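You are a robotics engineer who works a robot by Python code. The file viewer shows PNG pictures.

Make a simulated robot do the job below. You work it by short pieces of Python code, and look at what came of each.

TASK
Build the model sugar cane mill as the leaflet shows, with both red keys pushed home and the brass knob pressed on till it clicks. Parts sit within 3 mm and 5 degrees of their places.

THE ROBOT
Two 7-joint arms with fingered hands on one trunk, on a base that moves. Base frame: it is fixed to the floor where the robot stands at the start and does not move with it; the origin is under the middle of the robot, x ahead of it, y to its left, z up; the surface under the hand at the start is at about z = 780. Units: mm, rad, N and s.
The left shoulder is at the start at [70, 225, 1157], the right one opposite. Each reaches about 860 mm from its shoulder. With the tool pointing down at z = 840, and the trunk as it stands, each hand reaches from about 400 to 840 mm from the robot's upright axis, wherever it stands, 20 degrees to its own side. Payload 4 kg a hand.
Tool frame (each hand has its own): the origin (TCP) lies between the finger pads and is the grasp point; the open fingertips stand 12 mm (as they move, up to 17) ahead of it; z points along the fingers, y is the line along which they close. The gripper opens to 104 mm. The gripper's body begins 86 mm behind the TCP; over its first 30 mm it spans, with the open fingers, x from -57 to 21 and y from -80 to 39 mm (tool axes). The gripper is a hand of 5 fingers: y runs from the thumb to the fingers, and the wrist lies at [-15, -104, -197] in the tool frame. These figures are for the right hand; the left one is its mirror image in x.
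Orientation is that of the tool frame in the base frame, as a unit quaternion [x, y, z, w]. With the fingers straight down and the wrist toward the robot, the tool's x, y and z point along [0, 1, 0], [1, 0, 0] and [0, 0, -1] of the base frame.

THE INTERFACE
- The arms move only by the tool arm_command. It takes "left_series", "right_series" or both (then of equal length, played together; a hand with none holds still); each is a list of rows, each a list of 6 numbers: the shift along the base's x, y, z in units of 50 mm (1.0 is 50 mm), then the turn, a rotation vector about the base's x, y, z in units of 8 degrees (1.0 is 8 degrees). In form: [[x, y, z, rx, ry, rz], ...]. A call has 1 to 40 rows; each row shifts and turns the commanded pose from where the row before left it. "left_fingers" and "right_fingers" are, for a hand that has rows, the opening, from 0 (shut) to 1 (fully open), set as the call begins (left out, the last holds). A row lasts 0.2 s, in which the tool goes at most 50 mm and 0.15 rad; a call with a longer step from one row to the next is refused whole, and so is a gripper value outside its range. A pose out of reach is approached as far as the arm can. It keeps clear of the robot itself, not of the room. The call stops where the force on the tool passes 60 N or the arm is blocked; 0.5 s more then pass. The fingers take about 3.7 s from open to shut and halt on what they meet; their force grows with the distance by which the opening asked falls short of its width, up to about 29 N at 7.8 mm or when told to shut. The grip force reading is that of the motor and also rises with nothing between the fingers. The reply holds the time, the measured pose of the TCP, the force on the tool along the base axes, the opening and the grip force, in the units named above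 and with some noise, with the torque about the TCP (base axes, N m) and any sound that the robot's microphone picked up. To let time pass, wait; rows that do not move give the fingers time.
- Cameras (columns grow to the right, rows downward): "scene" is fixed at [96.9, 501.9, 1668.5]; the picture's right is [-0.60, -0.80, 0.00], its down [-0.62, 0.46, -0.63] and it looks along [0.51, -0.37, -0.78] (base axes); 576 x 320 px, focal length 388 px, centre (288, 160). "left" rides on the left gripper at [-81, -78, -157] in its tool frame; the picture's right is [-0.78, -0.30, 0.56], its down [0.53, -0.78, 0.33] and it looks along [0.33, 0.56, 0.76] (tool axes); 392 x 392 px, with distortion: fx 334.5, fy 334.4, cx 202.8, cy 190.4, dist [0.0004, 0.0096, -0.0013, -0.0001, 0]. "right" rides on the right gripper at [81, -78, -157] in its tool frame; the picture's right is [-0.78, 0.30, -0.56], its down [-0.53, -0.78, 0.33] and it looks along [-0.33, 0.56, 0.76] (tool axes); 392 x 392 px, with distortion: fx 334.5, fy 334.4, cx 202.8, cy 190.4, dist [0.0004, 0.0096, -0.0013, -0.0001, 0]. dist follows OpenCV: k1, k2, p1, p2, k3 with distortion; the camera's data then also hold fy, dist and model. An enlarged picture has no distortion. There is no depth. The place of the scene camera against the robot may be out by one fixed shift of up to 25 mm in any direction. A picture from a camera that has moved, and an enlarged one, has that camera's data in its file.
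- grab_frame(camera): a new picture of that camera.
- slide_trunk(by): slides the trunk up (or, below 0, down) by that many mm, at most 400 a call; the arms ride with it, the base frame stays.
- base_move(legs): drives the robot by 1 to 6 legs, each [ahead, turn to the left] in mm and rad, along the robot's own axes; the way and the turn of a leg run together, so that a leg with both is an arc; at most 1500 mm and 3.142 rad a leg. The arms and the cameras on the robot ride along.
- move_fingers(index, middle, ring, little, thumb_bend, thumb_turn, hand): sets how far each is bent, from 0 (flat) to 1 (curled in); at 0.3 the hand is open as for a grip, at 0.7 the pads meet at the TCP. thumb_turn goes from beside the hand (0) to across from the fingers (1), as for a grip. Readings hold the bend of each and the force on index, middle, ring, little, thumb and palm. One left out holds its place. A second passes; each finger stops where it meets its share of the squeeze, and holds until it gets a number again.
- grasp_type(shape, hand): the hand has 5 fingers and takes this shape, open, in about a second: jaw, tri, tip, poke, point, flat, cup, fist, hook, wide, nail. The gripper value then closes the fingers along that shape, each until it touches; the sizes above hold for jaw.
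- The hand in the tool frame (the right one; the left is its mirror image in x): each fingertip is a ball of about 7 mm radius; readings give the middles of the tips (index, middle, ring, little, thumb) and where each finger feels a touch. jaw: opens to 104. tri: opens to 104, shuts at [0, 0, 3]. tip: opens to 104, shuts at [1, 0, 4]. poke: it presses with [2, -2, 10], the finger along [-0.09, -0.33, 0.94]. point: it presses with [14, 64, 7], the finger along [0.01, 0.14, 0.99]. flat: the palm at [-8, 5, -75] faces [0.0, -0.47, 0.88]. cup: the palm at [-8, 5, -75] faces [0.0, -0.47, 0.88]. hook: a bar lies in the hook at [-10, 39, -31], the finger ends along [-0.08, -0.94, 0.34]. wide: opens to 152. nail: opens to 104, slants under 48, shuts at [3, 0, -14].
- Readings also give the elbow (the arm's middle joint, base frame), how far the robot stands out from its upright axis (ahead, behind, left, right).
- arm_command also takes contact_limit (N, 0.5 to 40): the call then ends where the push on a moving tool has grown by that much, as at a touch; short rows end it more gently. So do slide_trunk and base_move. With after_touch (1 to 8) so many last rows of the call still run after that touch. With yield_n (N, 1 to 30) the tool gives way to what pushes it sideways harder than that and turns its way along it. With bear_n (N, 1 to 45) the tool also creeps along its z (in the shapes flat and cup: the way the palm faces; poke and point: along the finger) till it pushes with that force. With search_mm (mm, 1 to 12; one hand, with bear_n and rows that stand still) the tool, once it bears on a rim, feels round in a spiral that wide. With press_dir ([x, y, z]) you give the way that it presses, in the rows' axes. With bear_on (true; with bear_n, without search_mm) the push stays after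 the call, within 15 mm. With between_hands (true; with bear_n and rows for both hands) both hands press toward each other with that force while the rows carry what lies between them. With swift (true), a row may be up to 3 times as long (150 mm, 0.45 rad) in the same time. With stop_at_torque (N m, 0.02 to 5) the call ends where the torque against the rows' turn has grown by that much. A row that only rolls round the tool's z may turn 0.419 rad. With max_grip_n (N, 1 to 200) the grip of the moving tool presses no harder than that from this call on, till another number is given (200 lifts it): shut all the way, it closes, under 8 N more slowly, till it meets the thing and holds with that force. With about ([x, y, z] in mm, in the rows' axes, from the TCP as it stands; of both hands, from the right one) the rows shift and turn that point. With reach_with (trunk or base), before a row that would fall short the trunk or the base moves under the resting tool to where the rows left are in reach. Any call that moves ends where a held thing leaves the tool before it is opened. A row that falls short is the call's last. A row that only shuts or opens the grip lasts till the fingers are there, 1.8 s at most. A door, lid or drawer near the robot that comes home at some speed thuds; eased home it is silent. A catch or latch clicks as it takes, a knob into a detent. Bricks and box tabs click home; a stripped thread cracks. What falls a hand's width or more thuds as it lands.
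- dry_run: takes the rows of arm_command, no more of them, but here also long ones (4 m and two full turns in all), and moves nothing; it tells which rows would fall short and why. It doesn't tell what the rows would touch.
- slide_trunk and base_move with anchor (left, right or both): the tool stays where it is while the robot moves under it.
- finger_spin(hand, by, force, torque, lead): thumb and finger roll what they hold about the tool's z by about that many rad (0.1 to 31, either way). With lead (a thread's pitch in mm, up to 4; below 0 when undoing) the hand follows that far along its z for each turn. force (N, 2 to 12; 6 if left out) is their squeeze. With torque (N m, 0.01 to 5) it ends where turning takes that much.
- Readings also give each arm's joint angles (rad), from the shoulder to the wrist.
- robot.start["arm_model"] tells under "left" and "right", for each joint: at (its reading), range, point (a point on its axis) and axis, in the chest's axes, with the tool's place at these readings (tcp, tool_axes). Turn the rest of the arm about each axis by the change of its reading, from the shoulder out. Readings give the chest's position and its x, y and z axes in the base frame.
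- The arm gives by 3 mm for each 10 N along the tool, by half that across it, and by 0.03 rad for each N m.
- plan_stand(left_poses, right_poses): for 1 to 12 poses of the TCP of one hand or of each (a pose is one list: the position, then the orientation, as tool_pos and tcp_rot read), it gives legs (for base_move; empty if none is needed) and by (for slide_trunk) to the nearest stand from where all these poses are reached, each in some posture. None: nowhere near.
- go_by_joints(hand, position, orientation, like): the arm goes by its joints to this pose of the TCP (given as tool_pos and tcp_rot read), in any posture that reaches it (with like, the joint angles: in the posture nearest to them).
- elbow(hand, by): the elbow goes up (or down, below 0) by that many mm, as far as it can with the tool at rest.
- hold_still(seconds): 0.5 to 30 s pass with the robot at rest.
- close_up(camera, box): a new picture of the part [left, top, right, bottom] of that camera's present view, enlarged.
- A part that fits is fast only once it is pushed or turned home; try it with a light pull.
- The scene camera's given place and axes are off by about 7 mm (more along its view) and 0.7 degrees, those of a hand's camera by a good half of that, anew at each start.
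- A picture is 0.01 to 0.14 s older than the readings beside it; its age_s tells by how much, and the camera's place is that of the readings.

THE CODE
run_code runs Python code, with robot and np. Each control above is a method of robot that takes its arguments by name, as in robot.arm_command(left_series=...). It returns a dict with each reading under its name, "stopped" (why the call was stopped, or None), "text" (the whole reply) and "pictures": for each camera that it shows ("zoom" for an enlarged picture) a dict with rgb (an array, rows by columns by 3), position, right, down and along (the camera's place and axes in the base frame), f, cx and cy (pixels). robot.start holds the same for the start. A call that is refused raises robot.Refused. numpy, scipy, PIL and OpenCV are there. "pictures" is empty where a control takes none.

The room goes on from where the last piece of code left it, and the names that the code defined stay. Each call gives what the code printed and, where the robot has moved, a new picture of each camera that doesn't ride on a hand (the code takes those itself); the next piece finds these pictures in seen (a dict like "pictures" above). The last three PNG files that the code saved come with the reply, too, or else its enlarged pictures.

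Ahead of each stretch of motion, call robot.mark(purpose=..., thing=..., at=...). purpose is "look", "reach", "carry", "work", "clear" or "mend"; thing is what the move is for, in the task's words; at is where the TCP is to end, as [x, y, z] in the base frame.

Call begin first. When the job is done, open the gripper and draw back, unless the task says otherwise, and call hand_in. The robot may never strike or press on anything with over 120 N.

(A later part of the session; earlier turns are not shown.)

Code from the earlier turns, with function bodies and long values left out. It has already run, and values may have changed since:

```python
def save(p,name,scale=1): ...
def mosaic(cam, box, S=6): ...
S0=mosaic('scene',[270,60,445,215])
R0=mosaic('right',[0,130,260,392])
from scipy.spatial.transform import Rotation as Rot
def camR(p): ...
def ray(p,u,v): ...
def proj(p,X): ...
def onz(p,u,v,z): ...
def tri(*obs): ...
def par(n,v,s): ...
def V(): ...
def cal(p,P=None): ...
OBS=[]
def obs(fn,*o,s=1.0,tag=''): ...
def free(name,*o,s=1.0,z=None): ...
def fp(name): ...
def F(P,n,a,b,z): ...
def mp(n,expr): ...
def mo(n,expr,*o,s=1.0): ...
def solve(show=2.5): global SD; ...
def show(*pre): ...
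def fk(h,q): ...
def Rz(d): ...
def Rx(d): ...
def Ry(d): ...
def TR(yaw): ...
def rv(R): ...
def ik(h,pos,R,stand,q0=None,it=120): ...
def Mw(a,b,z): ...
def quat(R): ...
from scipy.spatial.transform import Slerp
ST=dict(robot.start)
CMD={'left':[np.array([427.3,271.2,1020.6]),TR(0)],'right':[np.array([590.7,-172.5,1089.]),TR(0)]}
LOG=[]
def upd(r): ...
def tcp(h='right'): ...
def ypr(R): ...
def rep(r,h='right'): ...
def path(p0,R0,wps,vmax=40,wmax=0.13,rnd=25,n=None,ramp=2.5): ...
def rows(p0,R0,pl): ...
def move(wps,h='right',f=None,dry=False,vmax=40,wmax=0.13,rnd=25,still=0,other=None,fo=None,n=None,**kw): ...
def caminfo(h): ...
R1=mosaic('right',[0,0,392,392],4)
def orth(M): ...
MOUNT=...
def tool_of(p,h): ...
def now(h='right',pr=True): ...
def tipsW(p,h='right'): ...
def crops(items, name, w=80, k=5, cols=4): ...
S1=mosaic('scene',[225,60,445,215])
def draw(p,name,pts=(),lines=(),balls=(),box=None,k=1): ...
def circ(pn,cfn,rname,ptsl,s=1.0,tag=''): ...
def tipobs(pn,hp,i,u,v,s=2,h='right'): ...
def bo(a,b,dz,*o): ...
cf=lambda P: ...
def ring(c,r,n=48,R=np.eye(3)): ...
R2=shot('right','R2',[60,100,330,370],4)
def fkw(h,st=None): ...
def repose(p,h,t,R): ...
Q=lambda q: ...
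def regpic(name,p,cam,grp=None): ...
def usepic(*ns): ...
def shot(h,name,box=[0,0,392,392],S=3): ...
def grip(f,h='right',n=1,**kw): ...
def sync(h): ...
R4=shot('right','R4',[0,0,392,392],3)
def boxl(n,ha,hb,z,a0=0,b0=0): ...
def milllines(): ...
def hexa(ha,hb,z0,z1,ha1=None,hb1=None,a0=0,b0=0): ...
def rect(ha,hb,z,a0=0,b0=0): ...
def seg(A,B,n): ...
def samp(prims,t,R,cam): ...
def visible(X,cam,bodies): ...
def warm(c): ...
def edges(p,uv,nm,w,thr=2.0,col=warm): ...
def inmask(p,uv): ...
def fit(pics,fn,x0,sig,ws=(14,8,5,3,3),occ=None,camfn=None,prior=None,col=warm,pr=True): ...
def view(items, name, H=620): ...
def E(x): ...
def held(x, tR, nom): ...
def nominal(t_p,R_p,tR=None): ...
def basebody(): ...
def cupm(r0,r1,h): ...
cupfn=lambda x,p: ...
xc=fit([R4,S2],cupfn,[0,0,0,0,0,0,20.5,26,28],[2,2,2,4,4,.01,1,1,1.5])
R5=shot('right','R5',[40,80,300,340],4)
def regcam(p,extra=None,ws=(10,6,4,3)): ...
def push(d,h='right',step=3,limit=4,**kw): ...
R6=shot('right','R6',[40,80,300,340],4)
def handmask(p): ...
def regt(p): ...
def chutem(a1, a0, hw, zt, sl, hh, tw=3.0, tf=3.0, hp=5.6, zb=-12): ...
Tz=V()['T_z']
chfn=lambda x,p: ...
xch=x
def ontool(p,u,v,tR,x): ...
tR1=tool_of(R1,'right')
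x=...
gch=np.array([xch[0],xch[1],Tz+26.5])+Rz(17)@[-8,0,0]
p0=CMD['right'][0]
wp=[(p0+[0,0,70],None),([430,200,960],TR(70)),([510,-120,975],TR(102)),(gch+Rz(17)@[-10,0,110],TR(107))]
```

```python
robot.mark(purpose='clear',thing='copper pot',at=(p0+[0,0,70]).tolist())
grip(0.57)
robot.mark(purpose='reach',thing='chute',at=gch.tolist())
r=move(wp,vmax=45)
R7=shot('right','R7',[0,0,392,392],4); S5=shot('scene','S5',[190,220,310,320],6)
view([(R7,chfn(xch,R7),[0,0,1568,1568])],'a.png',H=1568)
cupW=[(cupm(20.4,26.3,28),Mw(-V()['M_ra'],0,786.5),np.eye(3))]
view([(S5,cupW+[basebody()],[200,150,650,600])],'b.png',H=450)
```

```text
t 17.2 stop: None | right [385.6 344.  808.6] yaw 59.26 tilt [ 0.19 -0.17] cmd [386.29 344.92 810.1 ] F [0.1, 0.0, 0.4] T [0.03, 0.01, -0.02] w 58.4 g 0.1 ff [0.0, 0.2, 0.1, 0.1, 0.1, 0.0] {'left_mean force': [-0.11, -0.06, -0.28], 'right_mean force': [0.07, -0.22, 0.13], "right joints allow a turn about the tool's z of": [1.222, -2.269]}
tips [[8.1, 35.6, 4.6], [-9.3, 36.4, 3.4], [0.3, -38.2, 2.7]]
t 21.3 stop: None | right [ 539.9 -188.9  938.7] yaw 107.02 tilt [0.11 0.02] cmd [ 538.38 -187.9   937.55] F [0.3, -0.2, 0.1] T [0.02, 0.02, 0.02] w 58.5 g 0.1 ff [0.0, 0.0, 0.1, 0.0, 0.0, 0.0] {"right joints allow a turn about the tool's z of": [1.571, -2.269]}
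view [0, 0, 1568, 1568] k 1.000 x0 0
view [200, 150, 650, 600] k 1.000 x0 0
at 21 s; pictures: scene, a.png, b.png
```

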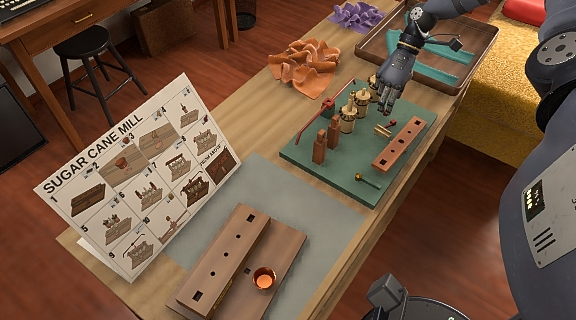

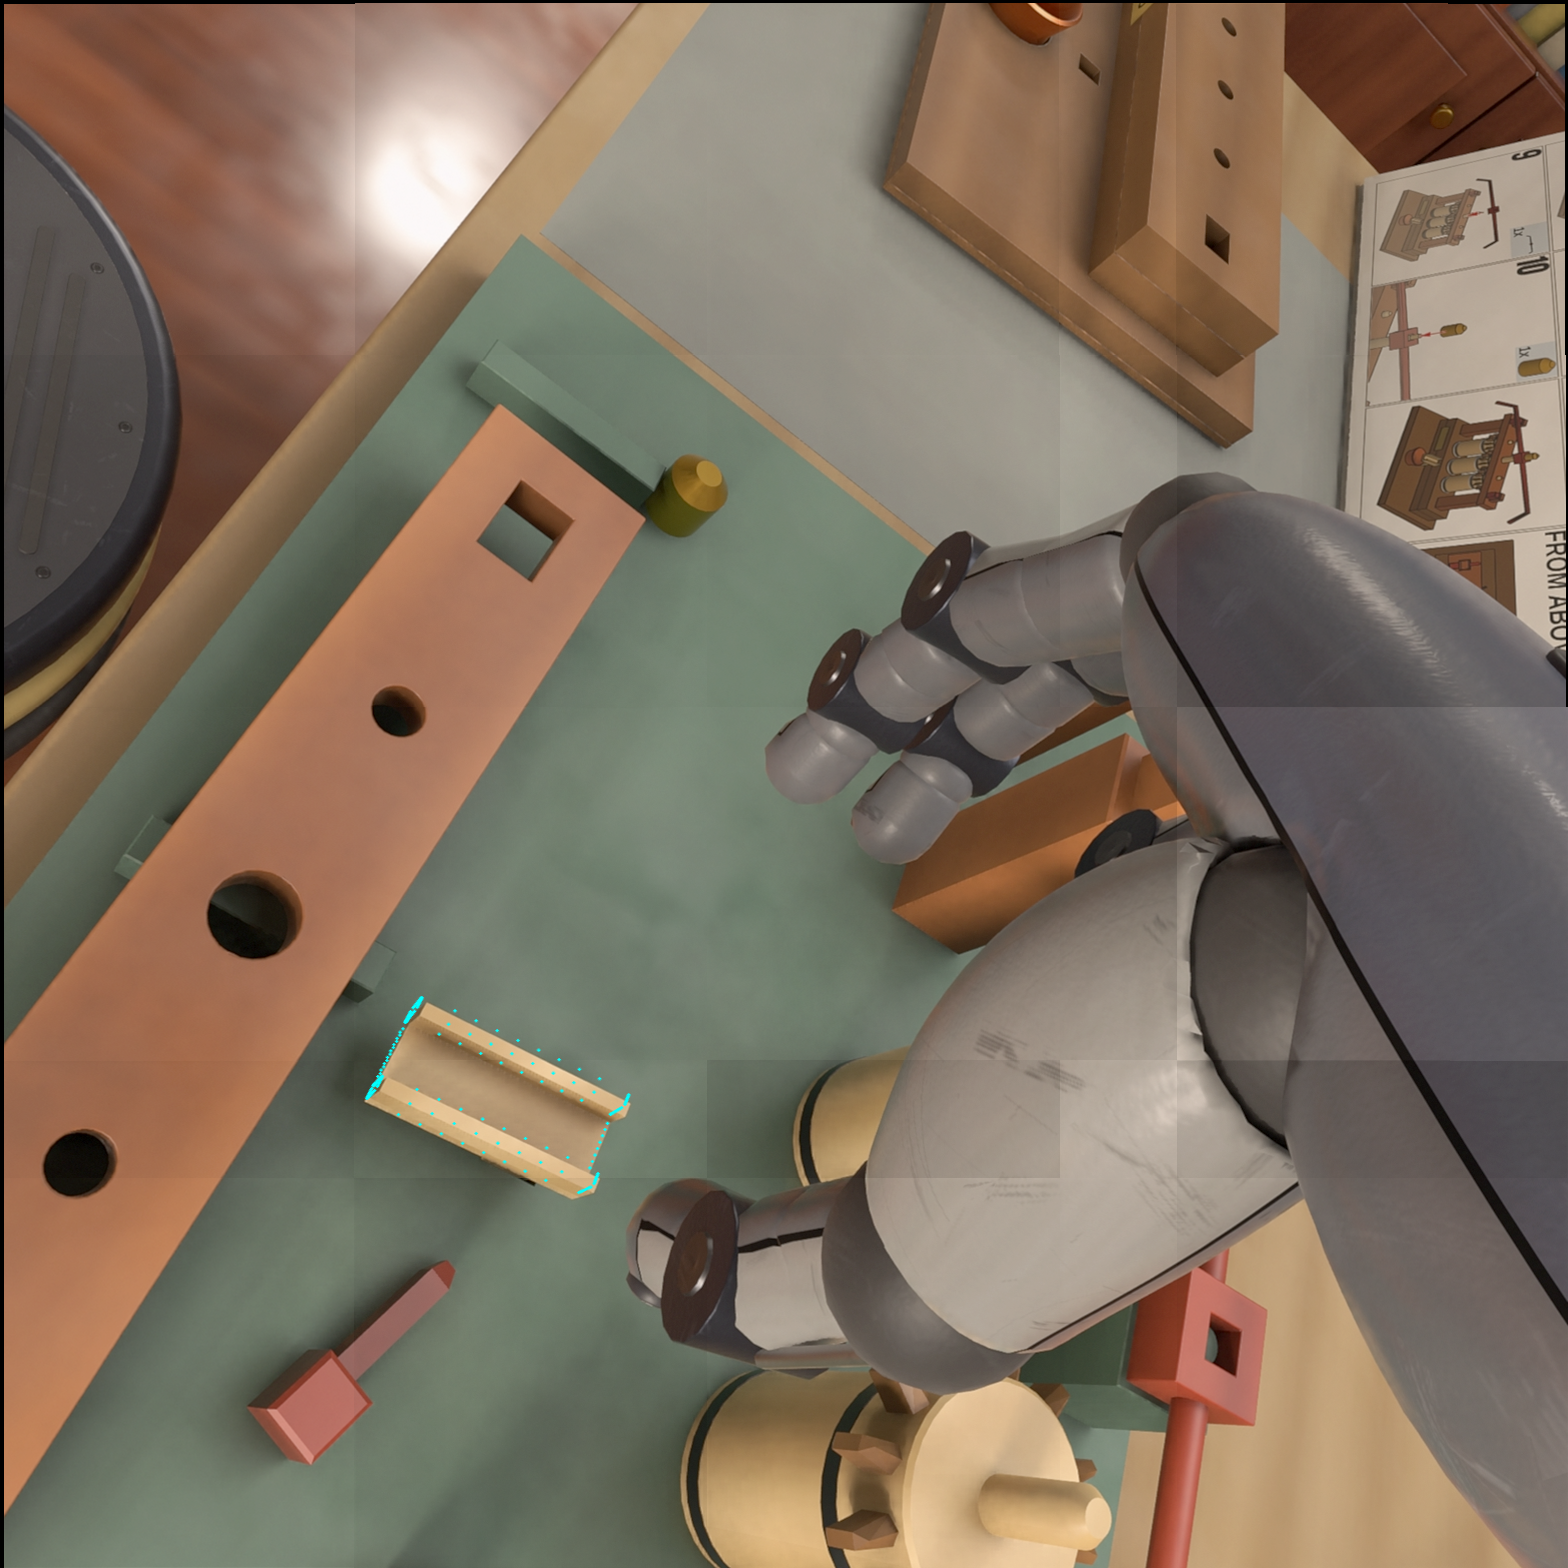

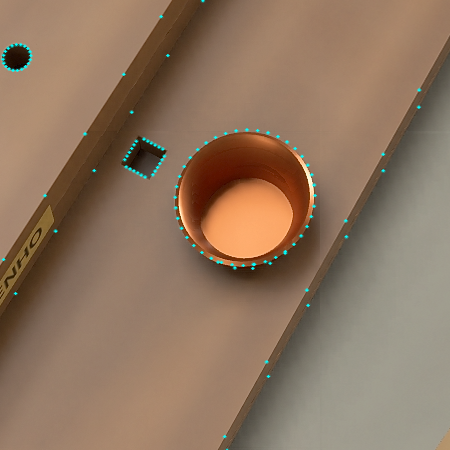

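```python
usepic('R7')
for e,u,v in [('-M_ba,-M_bb,M_zt',1147,224),('M_ba,-M_bb,M_zt',1279,333),('-M_ba,-M_bb,M_zp',1089,271),('M_ba,-M_bb,M_zp',1219,376),('-M_pf,-M_pb,M_zp',905,163),('M_pa,-M_pb,M_zp',1253,429),('0,-M_p,M_zt',1221.5,157.5),('0,0,M_zt',1225.5,89.5),('0,M_p,M_zt',1229,26.5),('-M_qa,-M_q+M_qb,M_zt',1206,214),('M_qa,-M_q+M_qb,M_zt',1230,233),('M_qa,-M_q-M_qb,M_zt',1229,264),('-M_qa,-M_q-M_qb,M_zt',1204,244),('-M_ca,0,M_zp',1088.7,69.5)]: mo('M',e,('R7',u,v))
mo('T','-T_ha,T_hb,T_z',('R7',523,234))
for a,b,u,v in [('-B_ha','B_hb',498,404),('B_ha','B_hb',645,518),('-B_qa','M_q+B_qb',521,480),('B_qa','M_q+B_qb',575,520),('B_qa','M_q-B_qb',531,582),('-B_qa','M_q-B_qb',477,541),(0,'M_p',398.5,711),(0,0,254.5,914.5),(0,'-M_p',79.5,1163.5)]: bo(a,b,0,('R7',u,v))
free('knob',('R7',708.5,474));free('pin1',('R7',1096,1519),s=1.5)
mo('PA','-P_ha,P_hb,T_z',('R7',892,909));mo('PA','-P_ha,-P_hb,T_z',('R7',958,955))
mo('H','H_h,H_h,H_z',('R7',1268,1311));mo('H','H_h,-H_h,H_z',('R7',1255,1425));mo('H','-H_h,-H_h,H_z',('R7',1177,1382))
for e,u,v in [('K_ha,K_hb',331,1352),('K_ha,-K_hb',370,1404),('-K_ha,-K_hb',313,1462),('-K_ha,K_hb',272,1409)]: mo('K2',e+',K_z',('R7',u,v),s=1.5)
OBS[:]=[o for o in OBS if not(o[0]=='S0' and 'P_zt' in o[5])]
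solve(4);show('scene','right','gR');show('M_');show('T_','H_','P','B_','K','knob','pin')
Tz=V()['T_z']
x=[555,-183,16.9,9,-40,10,28,8.5,12,3,3]
def chutem(a1,a0,hw,zt,sl,hh,tw=3.0,tf=3.0,hp=6.0,zb=-12):
    Rr=Ry(-sl); T=lambda h:('hex',h[1]@Rr.T+[0,0,zt]); am=(a1+a0)/2; ha=(a1-a0)/2
    return [T(hexa(ha,tw/2,-hh,0,a0=am,b0=hw-tw/2)),T(hexa(ha,tw/2,-hh,0,a0=am,b0=-hw+tw/2)),T(hexa(ha,hw-tw,-hh,-hh+tf,a0=am)),hexa(hp,hp,zb,zt-hh)]
xch=fit([R0,R1,R2,R7,S0],chfn,x,[3,3,1,3,3,1,3,3,2,.5,1],ws=(12,12,8,8,5,3,3))
view([(p,chfn(xch,p),None) for p in (R0,R2,R7,S0)],'a.png',H=420)
```

```text
rms 5.13
 out S0 PA:P_ha,P_hb,T_z [-7.12 -0.17]
 out R1 PA:P_ta,-P_tb,P_zt [-1.62 -3.86]
 out R7 M:-M_ba,-M_bb,M_zp [-1.3   3.93]
 out R7 PA:-P_ha,P_hb,T_z [ 24.01 -72.84]
 out R7 PA:-P_ha,-P_hb,T_z [-66.37 -41.1 ]
scene_t0=4.24±1.8, scene_r0=-2.83±1.5, scene_t1=16.31±1.6, scene_r1=4.73±1.6, scene_t2=-1.42±1.3, scene_r2=1.55±1.3, right_t0=0.94±0.4, right_r0=1.19±1.7, right_t1=4.10±0.5, right_r1=-1.67±1.5, right_t2=-1.37±0.7, right_r2=-3.56±1.5, gR0_t0=0.31±0.5, gR0_r0=-2.22±1.5, gR0_t1=-0.25±0.5, gR0_r1=-2.28±1.6, gR0_t2=-0.98±0.6, gR0_r2=-0.00±1.2, gR1_t0=0.18±0.4, gR1_r0=1.46±1.3, gR1_t1=-0.31±0.4, gR1_r1=0.38±1.3, gR1_t2=0.26±0.4, gR1_r2=1.57±1.1, gR2_t0=-0.10±0.4, gR2_r0=-0.36±1.5, gR2_t1=0.34±0.4, gR2_r1=1.17±1.5, gR2_t2=-0.53±0.4, gR2_r2=-1.23±1.4, gR4_t0=0.08±0.5, gR4_r0=-0.77±1.6, gR4_t1=0.19±0.5, gR4_r1=0.66±1.7, gR4_t2=0.16±0.5, gR4_r2=-0.54±1.4, gR7_t0=-0.44±0.5, gR7_r0=2.12±1.5, gR7_t1=0.22±0.5, gR7_r1=-0.44±1.4, gR7_t2=0.97±0.5, gR7_r2=-0.28±1.3
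M_x=477.69±0.8, M_y=386.01±0.7, M_a=25.06±0.1, M_zt=832.50±0.9, M_zp=798.48±0.9, M_p=51.90±0.1, M_q=107.86±0.2, M_qa=7.43±0.1, M_qb=10.35±0.1, M_ba=39.70±0.1, M_bb=134.70±0.3, M_pa=64.50±0.3, M_pf=134.69±0.5, M_pb=149.71±0.3, M_ca=54.12±0.2, M_ch=6.37±0.1, M_ra=100.01±0.3, M_rR=21.52±0.2, M_rz=788.04±1.8
T_x=588.52±0.6, T_y=-152.51±0.5, T_a=16.84±0.1, T_z=801.29±0.8, T_ha=155.17±0.3, T_hb=210.10±0.5, H_x=707.78±0.6, H_y=-116.48±0.4, H_a=16.87±0.3, H_z=857.26±0.8, H_h=13.76±0.1, pinM_x=625.29±0.6, pinM_y=-120.78±0.4, pinM_z=953.41±0.9, pin1_x=648.57±0.6, pin1_y=-197.45±0.5, pin1_z=907.91±0.8, pin2_x=673.60±1.3, pin2_y=-282.43±1.5, pin2_z=909.82±2.4, PA_x=602.75±0.6, PA_y=-44.28±0.3, PA_a=17.21±0.3, PB_x=582.37±0.6, PB_y=23.09±0.3, PB_a=16.61±0.3, P_ha=12.67±0.1, P_hb=13.83±0.1, P_zs=886.14±0.7, P_zt=921.27±0.7, P_ta=4.68±0.1, P_tb=8.10±0.1, P_ca=7.08±0.1, P_cb=9.94±0.1, P_zc=918.88±0.7, P_kb=3.05±0.1, P_k0=900.79±0.8, P_k1=909.60±0.7, B_x=479.96±0.5, B_y=-198.56±0.4, B_a=14.68±0.1, B_z=826.78±0.8, B_ha=21.70±0.1, B_hb=131.27±0.2, B_t=13.82±0.3, B_qa=7.66±0.1, B_qb=10.52±0.1, B_s=0.09±0.0, knob_x=467.68±0.5, knob_y=-22.97±0.4, knob_z=822.52±0.8, K2_x=555.49±0.6, K2_y=-249.71±0.5, K2_a=82.02±0.6, K_z=817.74±0.8, K_ha=6.57±0.1, K_hb=6.27±0.1
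fit [ 554.72 -183.67   17.1    10.18  -38.14   10.12   27.22    5.76   12.02    3.19    3.59] sd [0.11 0.06 0.15 0.14 0.13 0.06 0.14 0.31 0.26 0.09 0.31] n [177, 103, 57, 182, 206] med 0.72
view [253, 1064, 522, 1440] k 1.117 x0 0
view [806, 790, 1080, 1080] k 1.448 x0 300
view [327, 962, 667, 1238] k 1.522 x0 696
view [580, 346, 771, 514] k 2.500 x0 1213
at 21 s; pictures: a.png
```

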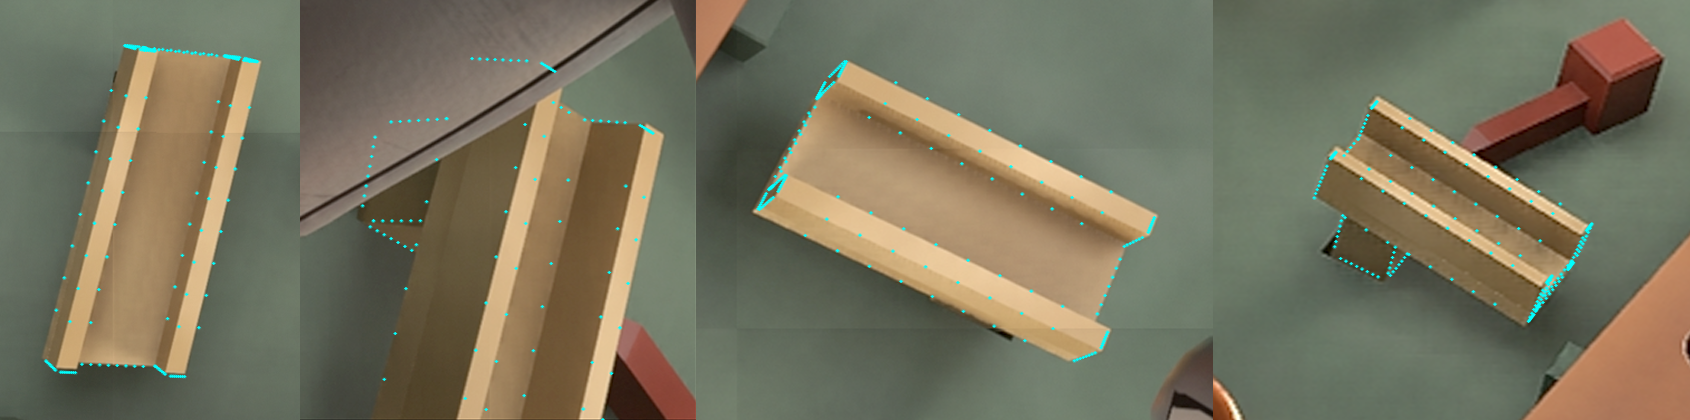

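```python
OBS[:]=[o for o in OBS if not(o[0]=='R7' and o[5].startswith('PA'))]
mo('PA','-P_ha,-P_hb,T_z',('R7',892,909));mo('PA','P_ha,-P_hb,T_z',('R7',958,955))
free('chD',('R7',424,1004));free('chC',('R7',377,1088),s=2);free('chA',('R7',630,1103),s=1.5);free('chB',('R7',594,1192),s=1.5)
solve(4); print([fp(k) for k in ['chA','chB','chC','chD']])
gch=np.array([xch[0],xch[1],826.3])+Rz(17)@[-8,0,0]
r=move([(gch+[-2,-0.6,50],None),(gch+[-0.5,0.3,-0.3],TR(107))],f=0.29,vmax=20,still=1)
R8=shot('right','R8',[60,100,330,370],4); S6=shot('scene','S6',[340,80,436,160],6)
view([(R8,chfn(xch,R8),[150,250,900,1000]),(S6,chfn(xch,S6),[100,100,480,480])],'a.png',H=700)
```

```text
rms 0.97
 out S0 PA:P_ha,P_hb,T_z [-6.61 -0.47]
 out R7 M:-M_ba,-M_bb,M_zp [-1.4   4.15]
[array([ 561.36, -169.98,  828.3 ]), array([ 567.45, -190.36,  830.41]), array([ 521.56, -204.27,  822.79]), array([ 515.7 , -185.36,  822.13])]
t 23.2 stop: None | right [ 547.1 -186.8  825.4] yaw 107.02 tilt [0.1  0.13] cmd [ 546.57 -185.71  826.  ] F [0.5, -0.8, -0.2] T [0.0, -0.01, 0.0] w 32.1 g 0.0 ff [0.0, 0.1, 0.0, 0.0, 0.0, 0.0] {"right joints allow a turn about the tool's z of": [0.0, -2.094]}
view [150, 250, 900, 1000] k 0.933 x0 0
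view [100, 100, 480, 480] k 1.842 x0 700
at 23 s; pictures: scene, a.png
```

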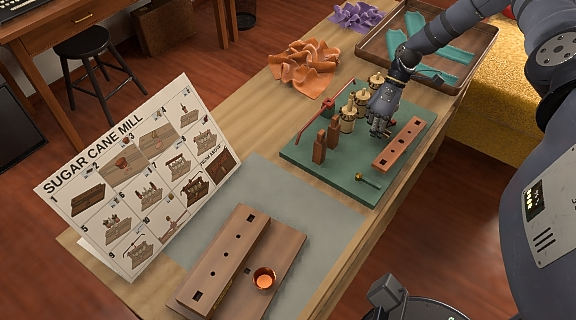

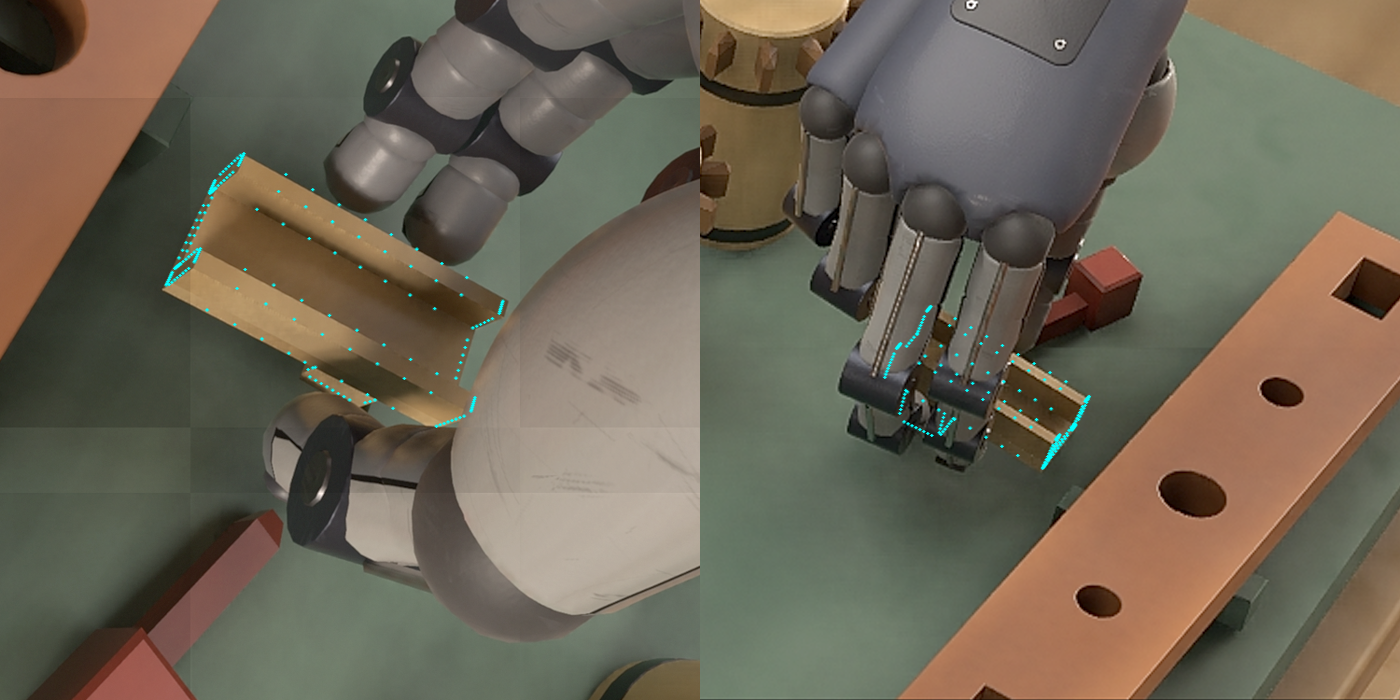

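```python
r=grip(0.05,max_grip_n=14)
R9=shot('right','R9',[60,100,330,370],4)
assert ST['right_finger forces'][4]>4
chnom=nominal([xch[0],xch[1],Tz],Rz(xch[2]))
P=V(); tgt=Mw(-P['M_ca'],0,P['M_zp']); Rt=TR(P['M_a']+90)
off=held(np.zeros(6),(np.zeros(3),Rt),chnom)[0]; g=tgt-off
robot.mark(purpose='carry',thing='chute',at=g.tolist())
p0=CMD['right'][0]
r=move([(p0+[0,0,24],None)],vmax=8)
wp=[(p0+[-15,0,110],None),([490,-60,975],TR(110)),([425,300,945],Rt),(g+[0,0,75],None),(g+[0,0,30],None)]
move(wp,dry=True)
R10=shot('right','R10',[60,100,330,370],4)
chh=lambda x,p:[(chutem(*xch[3:11],zb=-12),)+held(x,p['tcpR'],chnom)]
view([(p,chh(np.zeros(6),p),[150,250,900,1000]) for p in (R9,R10)],'a.png',H=600)
```

```text
t 24.3 stop: None | right [ 547.3 -186.8  825.6] yaw 107.02 tilt [0.1  0.13] cmd [ 546.57 -185.71  826.  ] F [-0.3, -0.5, 0.3] T [-0.03, -0.05, -0.02] w 17.8 g 14.4 ff [6.3, 6.0, 0.0, 0.0, 12.4, 0.1] {'left_mean force': [-0.19, -0.09, -0.13], 'right_mean force': [0.09, -0.11, 0.08], 'right_touch': [[8.5, 10.9, 3.9], [-7.4, 10.3, 2.9], None, None, [0.3, -10.7, 2.4]], "right joints allow a turn about the tool's z of": [0.0, -2.094]}
tips [[9.0, 14.7, 4.8], [-8.6, 14.5, 2.9], [-0.2, -14.7, 1.8]]
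t 26.0 stop: None | right [ 547.6 -186.8  849.6] yaw 107.02 tilt [0.1  0.13] cmd [ 546.57 -185.71  850.  ] F [0.3, -0.2, 0.2] T [0.04, -0.03, -0.01] w 17.2 g 14.0 ff [6.2, 6.1, 0.0, 0.0, 12.1, 0.1] {'right_touch': [[8.6, 10.1, 4.7], [-8.1, 9.5, 3.3], None, None, [-0.2, -9.5, 2.9]], "right joints allow a turn about the tool's z of": [1.396, -2.094]}
20 rows: every row is in reach
right 
view [150, 250, 900, 1000] k 0.800 x0 0
view [150, 250, 900, 1000] k 0.800 x0 600
at 26 s; pictures: scene, a.png
```

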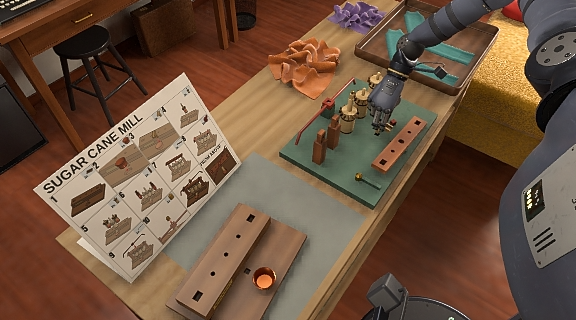

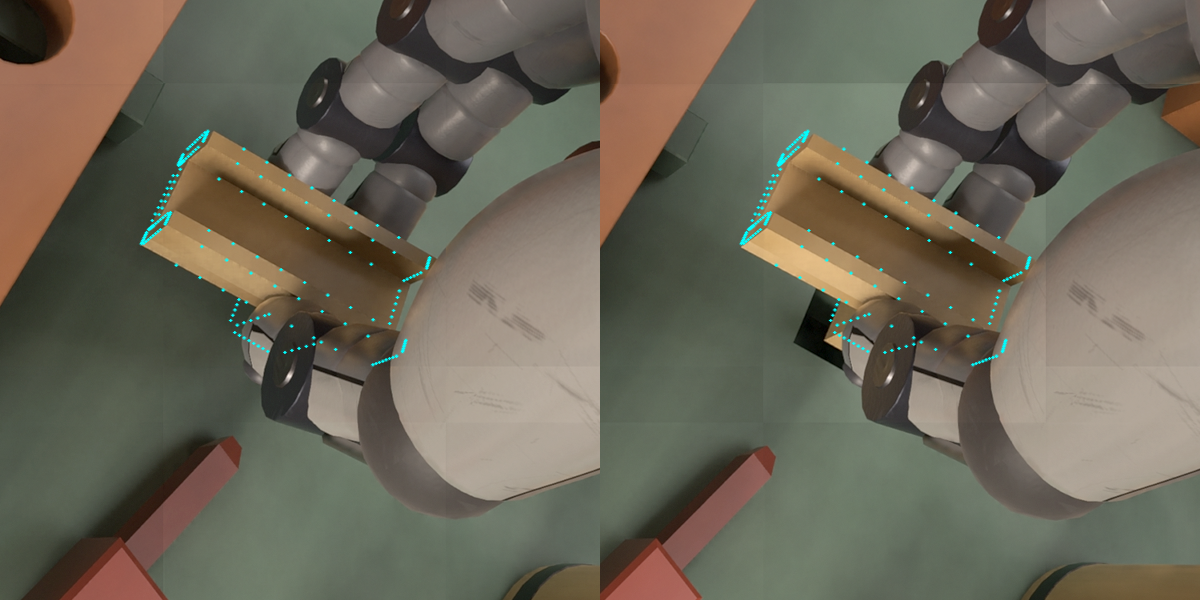

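```python
def lookpose(h,C,T,uv,roll):
    d=np.array(T,float)-C; d/=np.linalg.norm(d); rt=np.cross(d,[0,0,1]); rt/=np.linalg.norm(rt); A=np.stack([rt,np.cross(d,rt),d],1)
    dc=np.array([(uv[0]-202.8)/334.5,(uv[1]-190.4)/334.5,1]); dc/=np.linalg.norm(dc)
    rc=np.array([np.cos(np.radians(roll)),np.sin(np.radians(roll)),0]); rc-=dc*(dc@rc); rc/=np.linalg.norm(rc); B=np.stack([rc,np.cross(dc,rc),dc],1)
    Rc=A@B.T; R=Rc@MOUNT[h][1].T; return C-R@MOUNT[h][0],R,dict(position=C,right=Rc[:,0],down=Rc[:,1],along=Rc[:,2],f=334.5,cx=202.8,cy=190.4)
def toM(X):
    P=V(); return (np.array(X)-[P['M_x'],P['M_y'],0])@Rz(P['M_a'])
oL,oR,oc=lookpose('left',Mw(-400,-10,975),Mw(0,0,905),(258,108),25)
print(oL,toM(oL),oR); print(proj(oc,[Mw(0,b,z) for b in (125,0,-125) for z in (830,990)]),proj(oc,Mw(-54,0,800)))
q,e,m,Pj=ik('left',oL,oR,(0,0,41.7,1292)); print(q,e,m,Pj[3],Pj[5])
print(toM(oL+np.array(ST['left_fingertips'])@oR.T))
wl=[((CMD['left'][0]+oL)/2+[0,0,10],Slerp([0,1],Rot.from_matrix([CMD['left'][1],oR]))(0.6).as_matrix()),(oL,oR)]
move(wp,other=wl,dry=True)
```

```text
[263.46 270.2  862.53] [-243.07  -14.24  862.53] [[-0.29  0.37  0.88]
 [ 0.39  0.89 -0.24]
 [-0.87  0.28 -0.4 ]]
[[144.2  120.43]
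 [188.03 -14.68]
 [231.57 162.91]
 [293.98  33.26]
 [322.33 207.03]
 [404.86  83.43]] [212.97 198.87]
[-0.53  0.13 -0.37  1.85  0.18  0.11  0.83] 1.2888077909577372e-13 [0.62 0.53 2.19 0.67 2.68 1.9  2.18] [-233.32  140.38  999.89] [ 46.37 231.58 900.12]
[[-198.69   18.8   882.71]
 [-198.92   26.31  867.49]
 [-202.77   38.25  854.87]
 [-220.     54.65  848.57]
 [-283.13  -53.15  845.31]]
20 rows: left hand would fall short: row 4, 5, 6, 7, 8, 9, 10, 11, 12, 13 (row 4: joint 4 at its end (1 is at the shoulder); short by 9.0 mm and 0.035 rad; another posture of the arm reaches the last pose; with reach_with the robot looks for a place from which the rows are in reach)
left
at 26 s; pictures: scene
```

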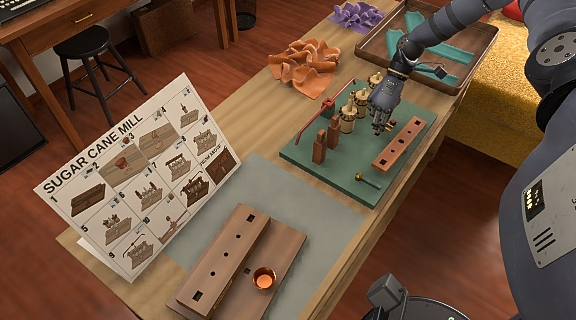

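```python
sl=Slerp([0,1],Rot.from_matrix([CMD['left'][1],oR])); l0=CMD['left'][0]
wl=[(l0+(oL-l0)*0.35+Rz(50)@[65,0,0],sl(0.3).as_matrix()),(l0+(oL-l0)*0.72+Rz(50)@[45,0,0],sl(0.68).as_matrix()),(oL,oR)]
print([toM(w[0]) for w in wl])
move(wp,other=wl,dry=True)
```

```text
[array([-199.05,  176.27, 1053.09]), array([-208.69,   75.  ,  944.62]), array([-243.07,  -14.24,  862.53])]
20 rows: every row is in reach
left
at 26 s; pictures: scene
```

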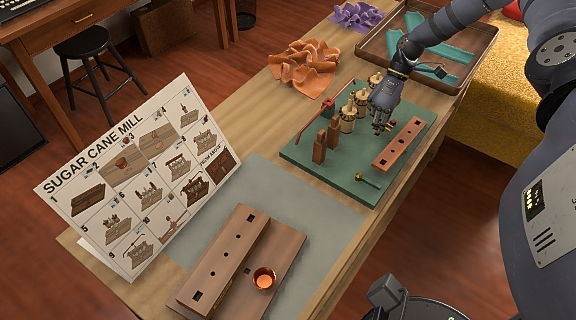

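```python
r=move(wp,other=wl,fo=0.15,still=1)
R11=shot('right','R11',[0,60,330,392],4); S7=shot('scene','S7',[190,220,310,320],6); L2=shot('left','L2',[0,0,392,392],4)
view([(p,chh(np.zeros(6),p)+[basebody()],b) for p,b in ((R11,[0,200,1128,1328]),(S7,[150,100,600,550]))],'a.png',H=750)
view([(L2,chh(np.zeros(6),L2)+[basebody()],[0,0,1568,1400])],'b.png',H=1400)
```

```text
t 30.7 stop: None | right [422.4 359.9 852. ] yaw 115.54 tilt [0.34 0.08] cmd [421.57 359.   852.47] F [0.1, -0.2, 0.8] T [-0.01, 0.01, -0.01] w 17.2 g 13.6 ff [6.0, 6.2, 0.0, 0.1, 12.2, 0.0] {'right_touch': [[8.8, 10.2, 4.1], [-8.3, 10.4, 2.2], None, None, [-0.5, -10.3, 2.1]], "left joints allow a turn about the tool's z of": [4.538, -0.524], "right joints allow a turn about the tool's z of": [2.618, -1.047]}
t 30.7 stop: None | left [263.4 269.7 863.3] yaw 57.02 tilt [-17.82 -63.6 ] cmd [263.46 270.2  862.53] F [0.1, -0.8, -1.0] T [0.0, 0.01, 0.02] w 13.4 g 0.0 ff [0.0, 0.1, 0.0, 0.0, 0.1, 0.0] {'right_touch': [[8.8, 10.2, 4.1], [-8.3, 10.4, 2.2], None, None, [-0.5, -10.3, 2.1]], "left joints allow a turn about the tool's z of": [4.538, -0.524], "right joints allow a turn about the tool's z of": [2.618, -1.047]}
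view [0, 200, 1128, 1328] k 0.665 x0 0
view [150, 100, 600, 550] k 1.667 x0 750
view [0, 0, 1568, 1400] k 1.000 x0 0
at 31 s; pictures: scene, a.png, b.png
```

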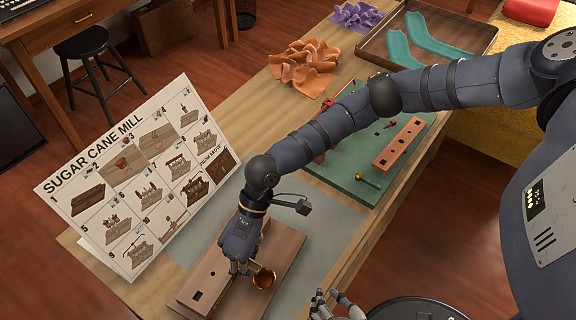

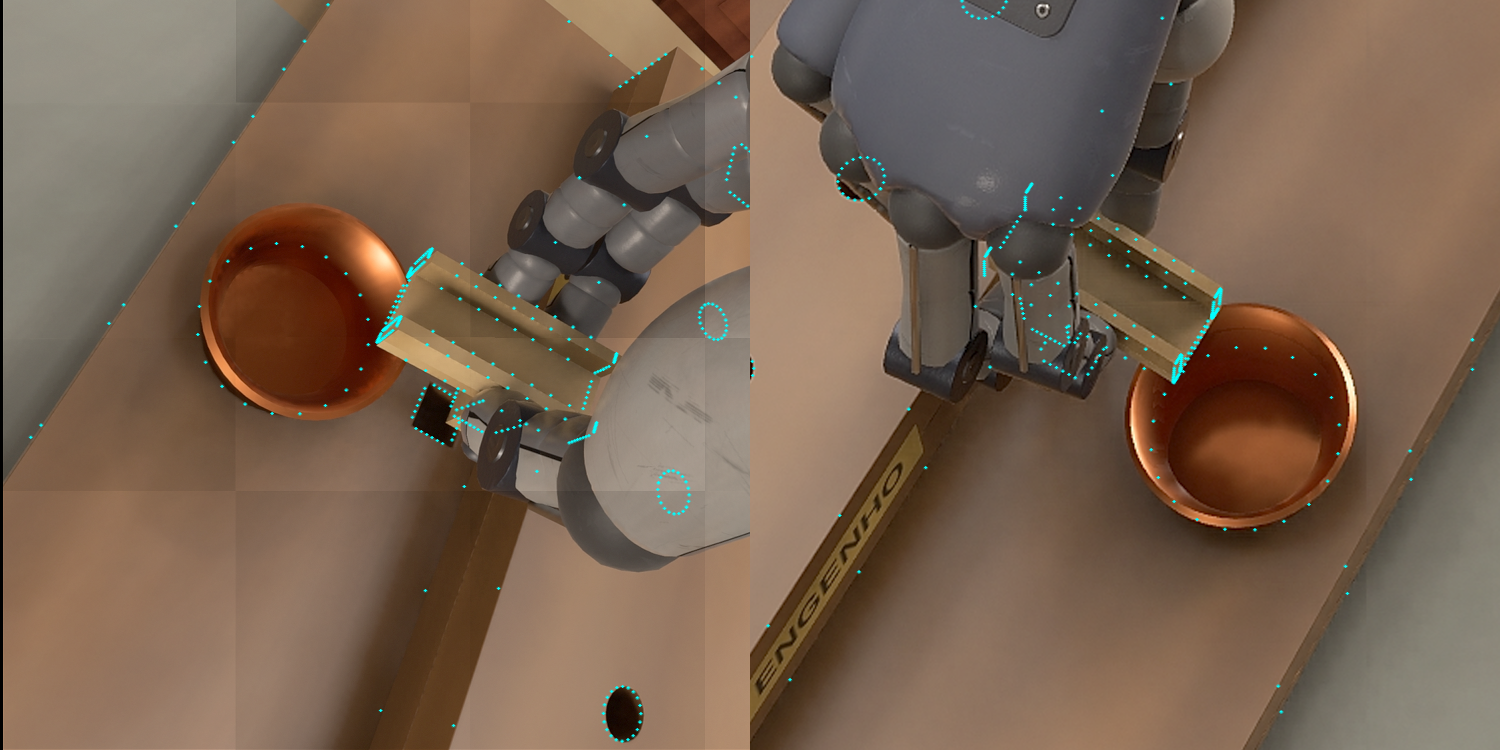

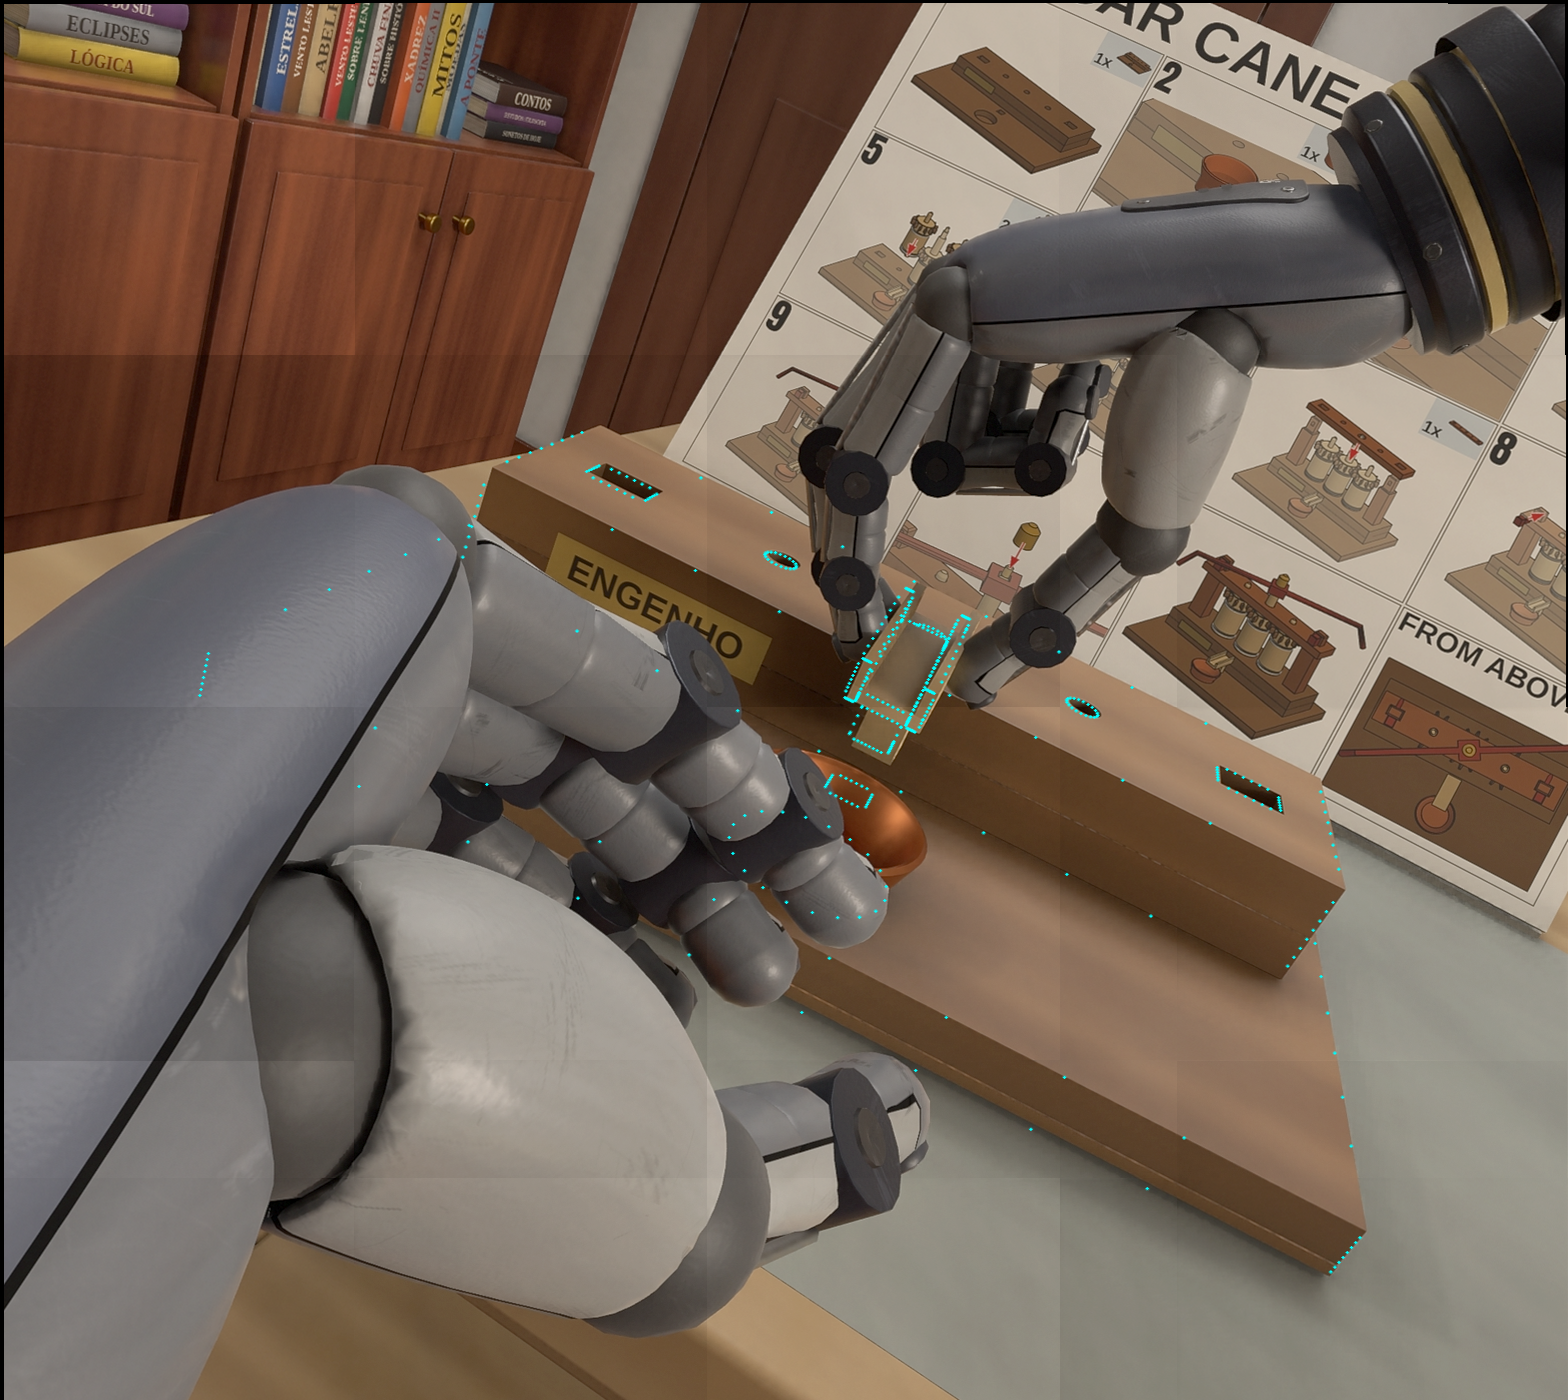

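```python
usepic('L2','R11')
for e,u,v in [('-M_ba,M_bb,M_zt',492,467),('M_ba,M_bb,M_zt',601,425),('-M_ba,-M_bb,M_zt',1344,888),('M_ba,-M_bb,M_zt',1320,774),('-M_ba,-M_bb,M_zp',1281,978),('-M_pf,-M_pb,M_zp',1366,1232),('-M_qa,M_q+M_qb,M_zt',588,472),('M_qa,M_q+M_qb,M_zt',603,463),('M_qa,M_q-M_qb,M_zt',662,490),('-M_qa,M_q-M_qb,M_zt',648,500),('M_qa,-M_q+M_qb,M_zt',1220,766),('-M_qa,-M_q+M_qb,M_zt',1218,781),('M_qa,-M_q-M_qb,M_zt',1283,797),('-M_qa,-M_q-M_qb,M_zt',1285,814),('0,M_p,M_zt',782,559),('0,-M_p,M_zt',1084,707)]: mo('M',e,('L2',u,v))
mo('M','-M_ba,M_bb,M_zt',('R11',1018,271),s=1.5);mo('M','0,-M_p,M_zt',('R11',937.6,1273));mo('M','-M_ca-M_ch,-M_ch,M_zp',('R11',619,842),s=1.5)
solve(4); show('M_','left','gL2','gR11')
HL=np.array([(0,640),(140,545),(330,465),(440,470),(490,520),(670,612),(745,700),(760,735),(815,745),(855,835),(895,880),(880,950),(805,960),(770,1012),(700,1020),(900,1045),(940,1130),(900,1220),(700,1340),(0,1568)])/4
def lmask(p): return (HL-p['box'][:2])*p['S']
HRc=np.array([(181,212),(189,186),(197,176),(214,172),(213,158),(225,148),(250,140),(281,131),(290,118),(315,120),(360,140),(392,162),(392,392),(375,392),(337,343),(322,298),(258,338),(238,350),(212,340),(180,310),(170,290),(172,276),(185,272),(218,283),(235,245),(262,222),(240,225),(226,240),(205,232)],float)
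def rmask(p): return (HRc-p['box'][:2])*p['S']
L2['hide']=[lmask(L2),[(790,450),(930,250),(1300,330),(1200,560),(1080,660),(970,715),(950,690),(975,620),(900,585),(850,665),(820,650)]]
chute0=chh(np.zeros(6),L2)
regcam(L2,chute0+cupW)
for p in (R9,R10,R11): p['hide']=[rmask(p)]
regcam(R11,chute0+cupW)
L2z=shot('left','L2z',[190,130,270,210],6)
def copyfix(p,src):
    q=dict(src['fix']); q.update({k:p[k] for k in ('f','cx','cy')}); p['fix']=q
copyfix(L2z,L2)
view([(L2z,None,[60,60,380,400]),(R11,None,[580,720,780,920]),(R10,None,[360,560,560,760])],'a.png',H=560)
```

```text
rms 1.0
 out S0 PA:P_ha,P_hb,T_z [-6.64 -0.44]
 out R7 M:-M_ba,-M_bb,M_zp [-1.38  4.1 ]
left_t0=-0.49±0.7, left_r0=-2.05±2.1, left_t1=1.90±0.8, left_r1=-0.34±2.0, left_t2=7.37±0.8, left_r2=-3.81±1.7, M_x=477.97±0.6, M_y=386.39±0.5, M_a=25.03±0.1, M_zt=831.99±0.7, M_zp=797.92±0.8, M_p=52.01±0.1, M_q=108.06±0.2, M_qa=7.38±0.1, M_qb=10.43±0.1, M_ba=39.77±0.1, M_bb=134.84±0.2, M_pa=64.58±0.3, M_pf=135.16±0.4, M_pb=149.84±0.3, M_ca=54.15±0.2, M_ch=6.38±0.1, M_ra=100.12±0.3, M_rR=21.55±0.2, M_rz=787.41±1.7, gL2_t0=0.13±0.5, gL2_r0=-0.68±1.7, gL2_t1=-0.09±0.5, gL2_r1=-1.43±1.7, gL2_t2=-0.13±0.5, gL2_r2=-1.50±1.6, gR11_t0=-0.01±0.5, gR11_r0=-0.25±1.7, gR11_t1=-0.21±0.5, gR11_r1=-0.43±1.7, gR11_t2=-0.13±0.5, gR11_r2=0.10±1.6
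fit [-0.09  0.2  -0.04  0.02  0.02 -0.04] sd [0.58 0.59 0.28 0.08 0.08 0.05] n [157] med 0.45
fit [-0.05 -0.07  0.46 -0.09 -0.02  0.02] sd [0.39 0.35 0.18 0.08 0.08 0.06] n [82] med 0.29
view [60, 60, 380, 400] k 1.647 x0 0
view [580, 720, 780, 920] k 2.800 x0 527
view [360, 560, 560, 760] k 2.800 x0 1087
at 31 s; pictures: a.png
```

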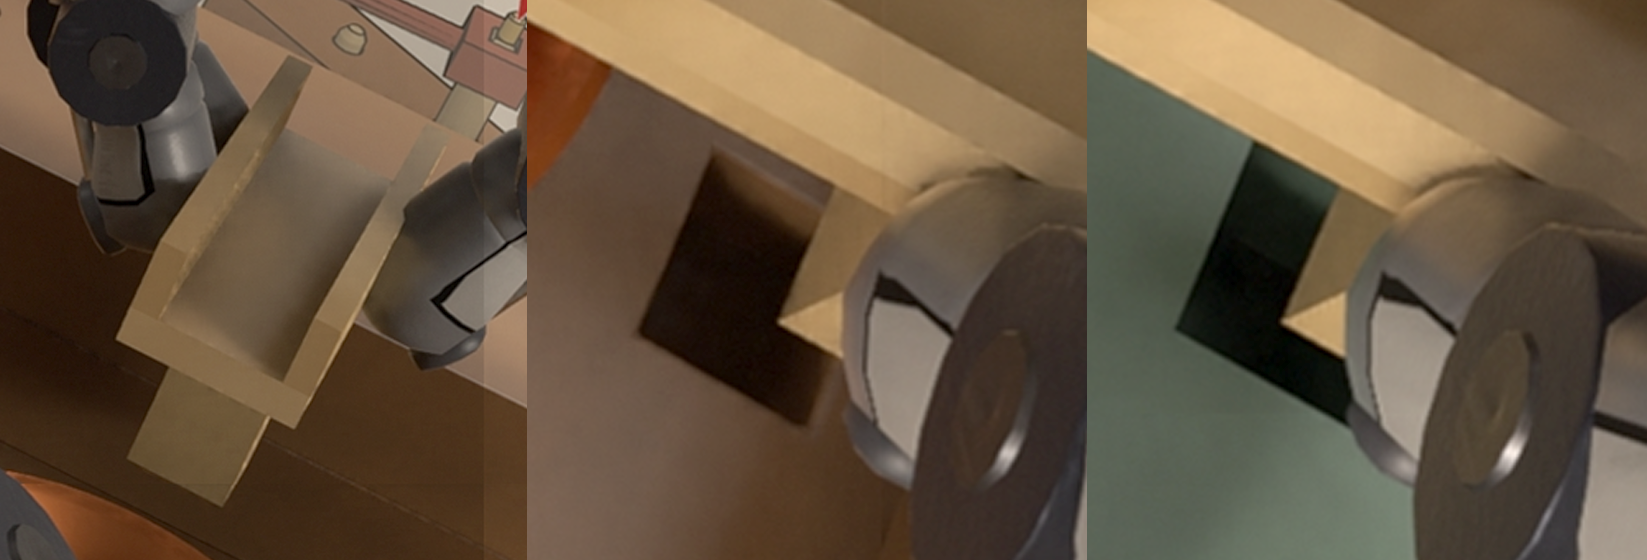

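```python
fx=lambda p:p.get('fix') or cal(p)
X,e=tri((fx(L2z),194.8,367.8),(fx(R11),669.6,834.3)); print(toM(X),e)
def ona(p,u,v,a):
    o,d=ray(fx(p),u,v); o=toM(o); d=d@Rz(V()['M_a']); return o+d*(a-o[0])/d[0]
def onb(p,u,v,b):
    o,d=ray(fx(p),u,v); o=toM(o); d=d@Rz(V()['M_a']); return o+d*(b-o[1])/d[1]
a=toM(X)[0]; print(ona(L2z,137.1,338.7,a),ona(L2z,60+168/1.647,60+368/1.647,a),ona(L2z,60+265/1.647,60+416/1.647,a))
L2z['hide']=[(np.array(h)/4-[190,130])*6 for h in L2['hide']]
S7['hide']=[[(150,100),(440,100),(400,240),(350,230),(350,280),(375,310),(350,345),(150,345)]]
def inM(x): 
    return Mw(*x[:3]),Rz(V()['M_a'])@E(x[3:6])
chM=lambda x,p:[(chutem(*x[6:14],hp=x[14],zb=0),)+inM(x)]
x0=[a+6,toM(X)[1]+6,toM(X)[2],0,0,0,10.2,-38.1,10.1,42.2,7.5,12,3,3.3,6]
x=fit([L2z,R11,S7],chM,x0,[1,1,1,2,2,2,2,2,.5,2,2,1,.3,.5,.3],ws=(8,8,6,5,3,3)); xq=x
view([(p,chM(x,p),None) for p in (L2z,R11,S7)],'a.png',H=480)
```

```text
[-58.05  -6.84 812.13] [0.1, 0.1]
[-58.05   5.02 812.11] [-58.05   5.25 824.36] [-58.05  -6.75 824.39]
fit [-51.94  -0.97 812.17  -0.21  -0.71  -1.02   9.24 -39.04  10.1   42.97   5.74  12.35   3.12   4.16   6.07] sd [0.21 0.11 0.2  0.17 1.03 0.12 0.75 0.74 0.06 0.3  1.03 0.12 0.08 0.14 0.1 ] n [160, 152, 122] med 0.49
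view [92, 62, 366, 403] k 1.408 x0 0
view [526, 537, 968, 915] k 1.270 x0 385
view [252, 166, 473, 368] k 2.376 x0 946
at 31 s; pictures: a.png
```

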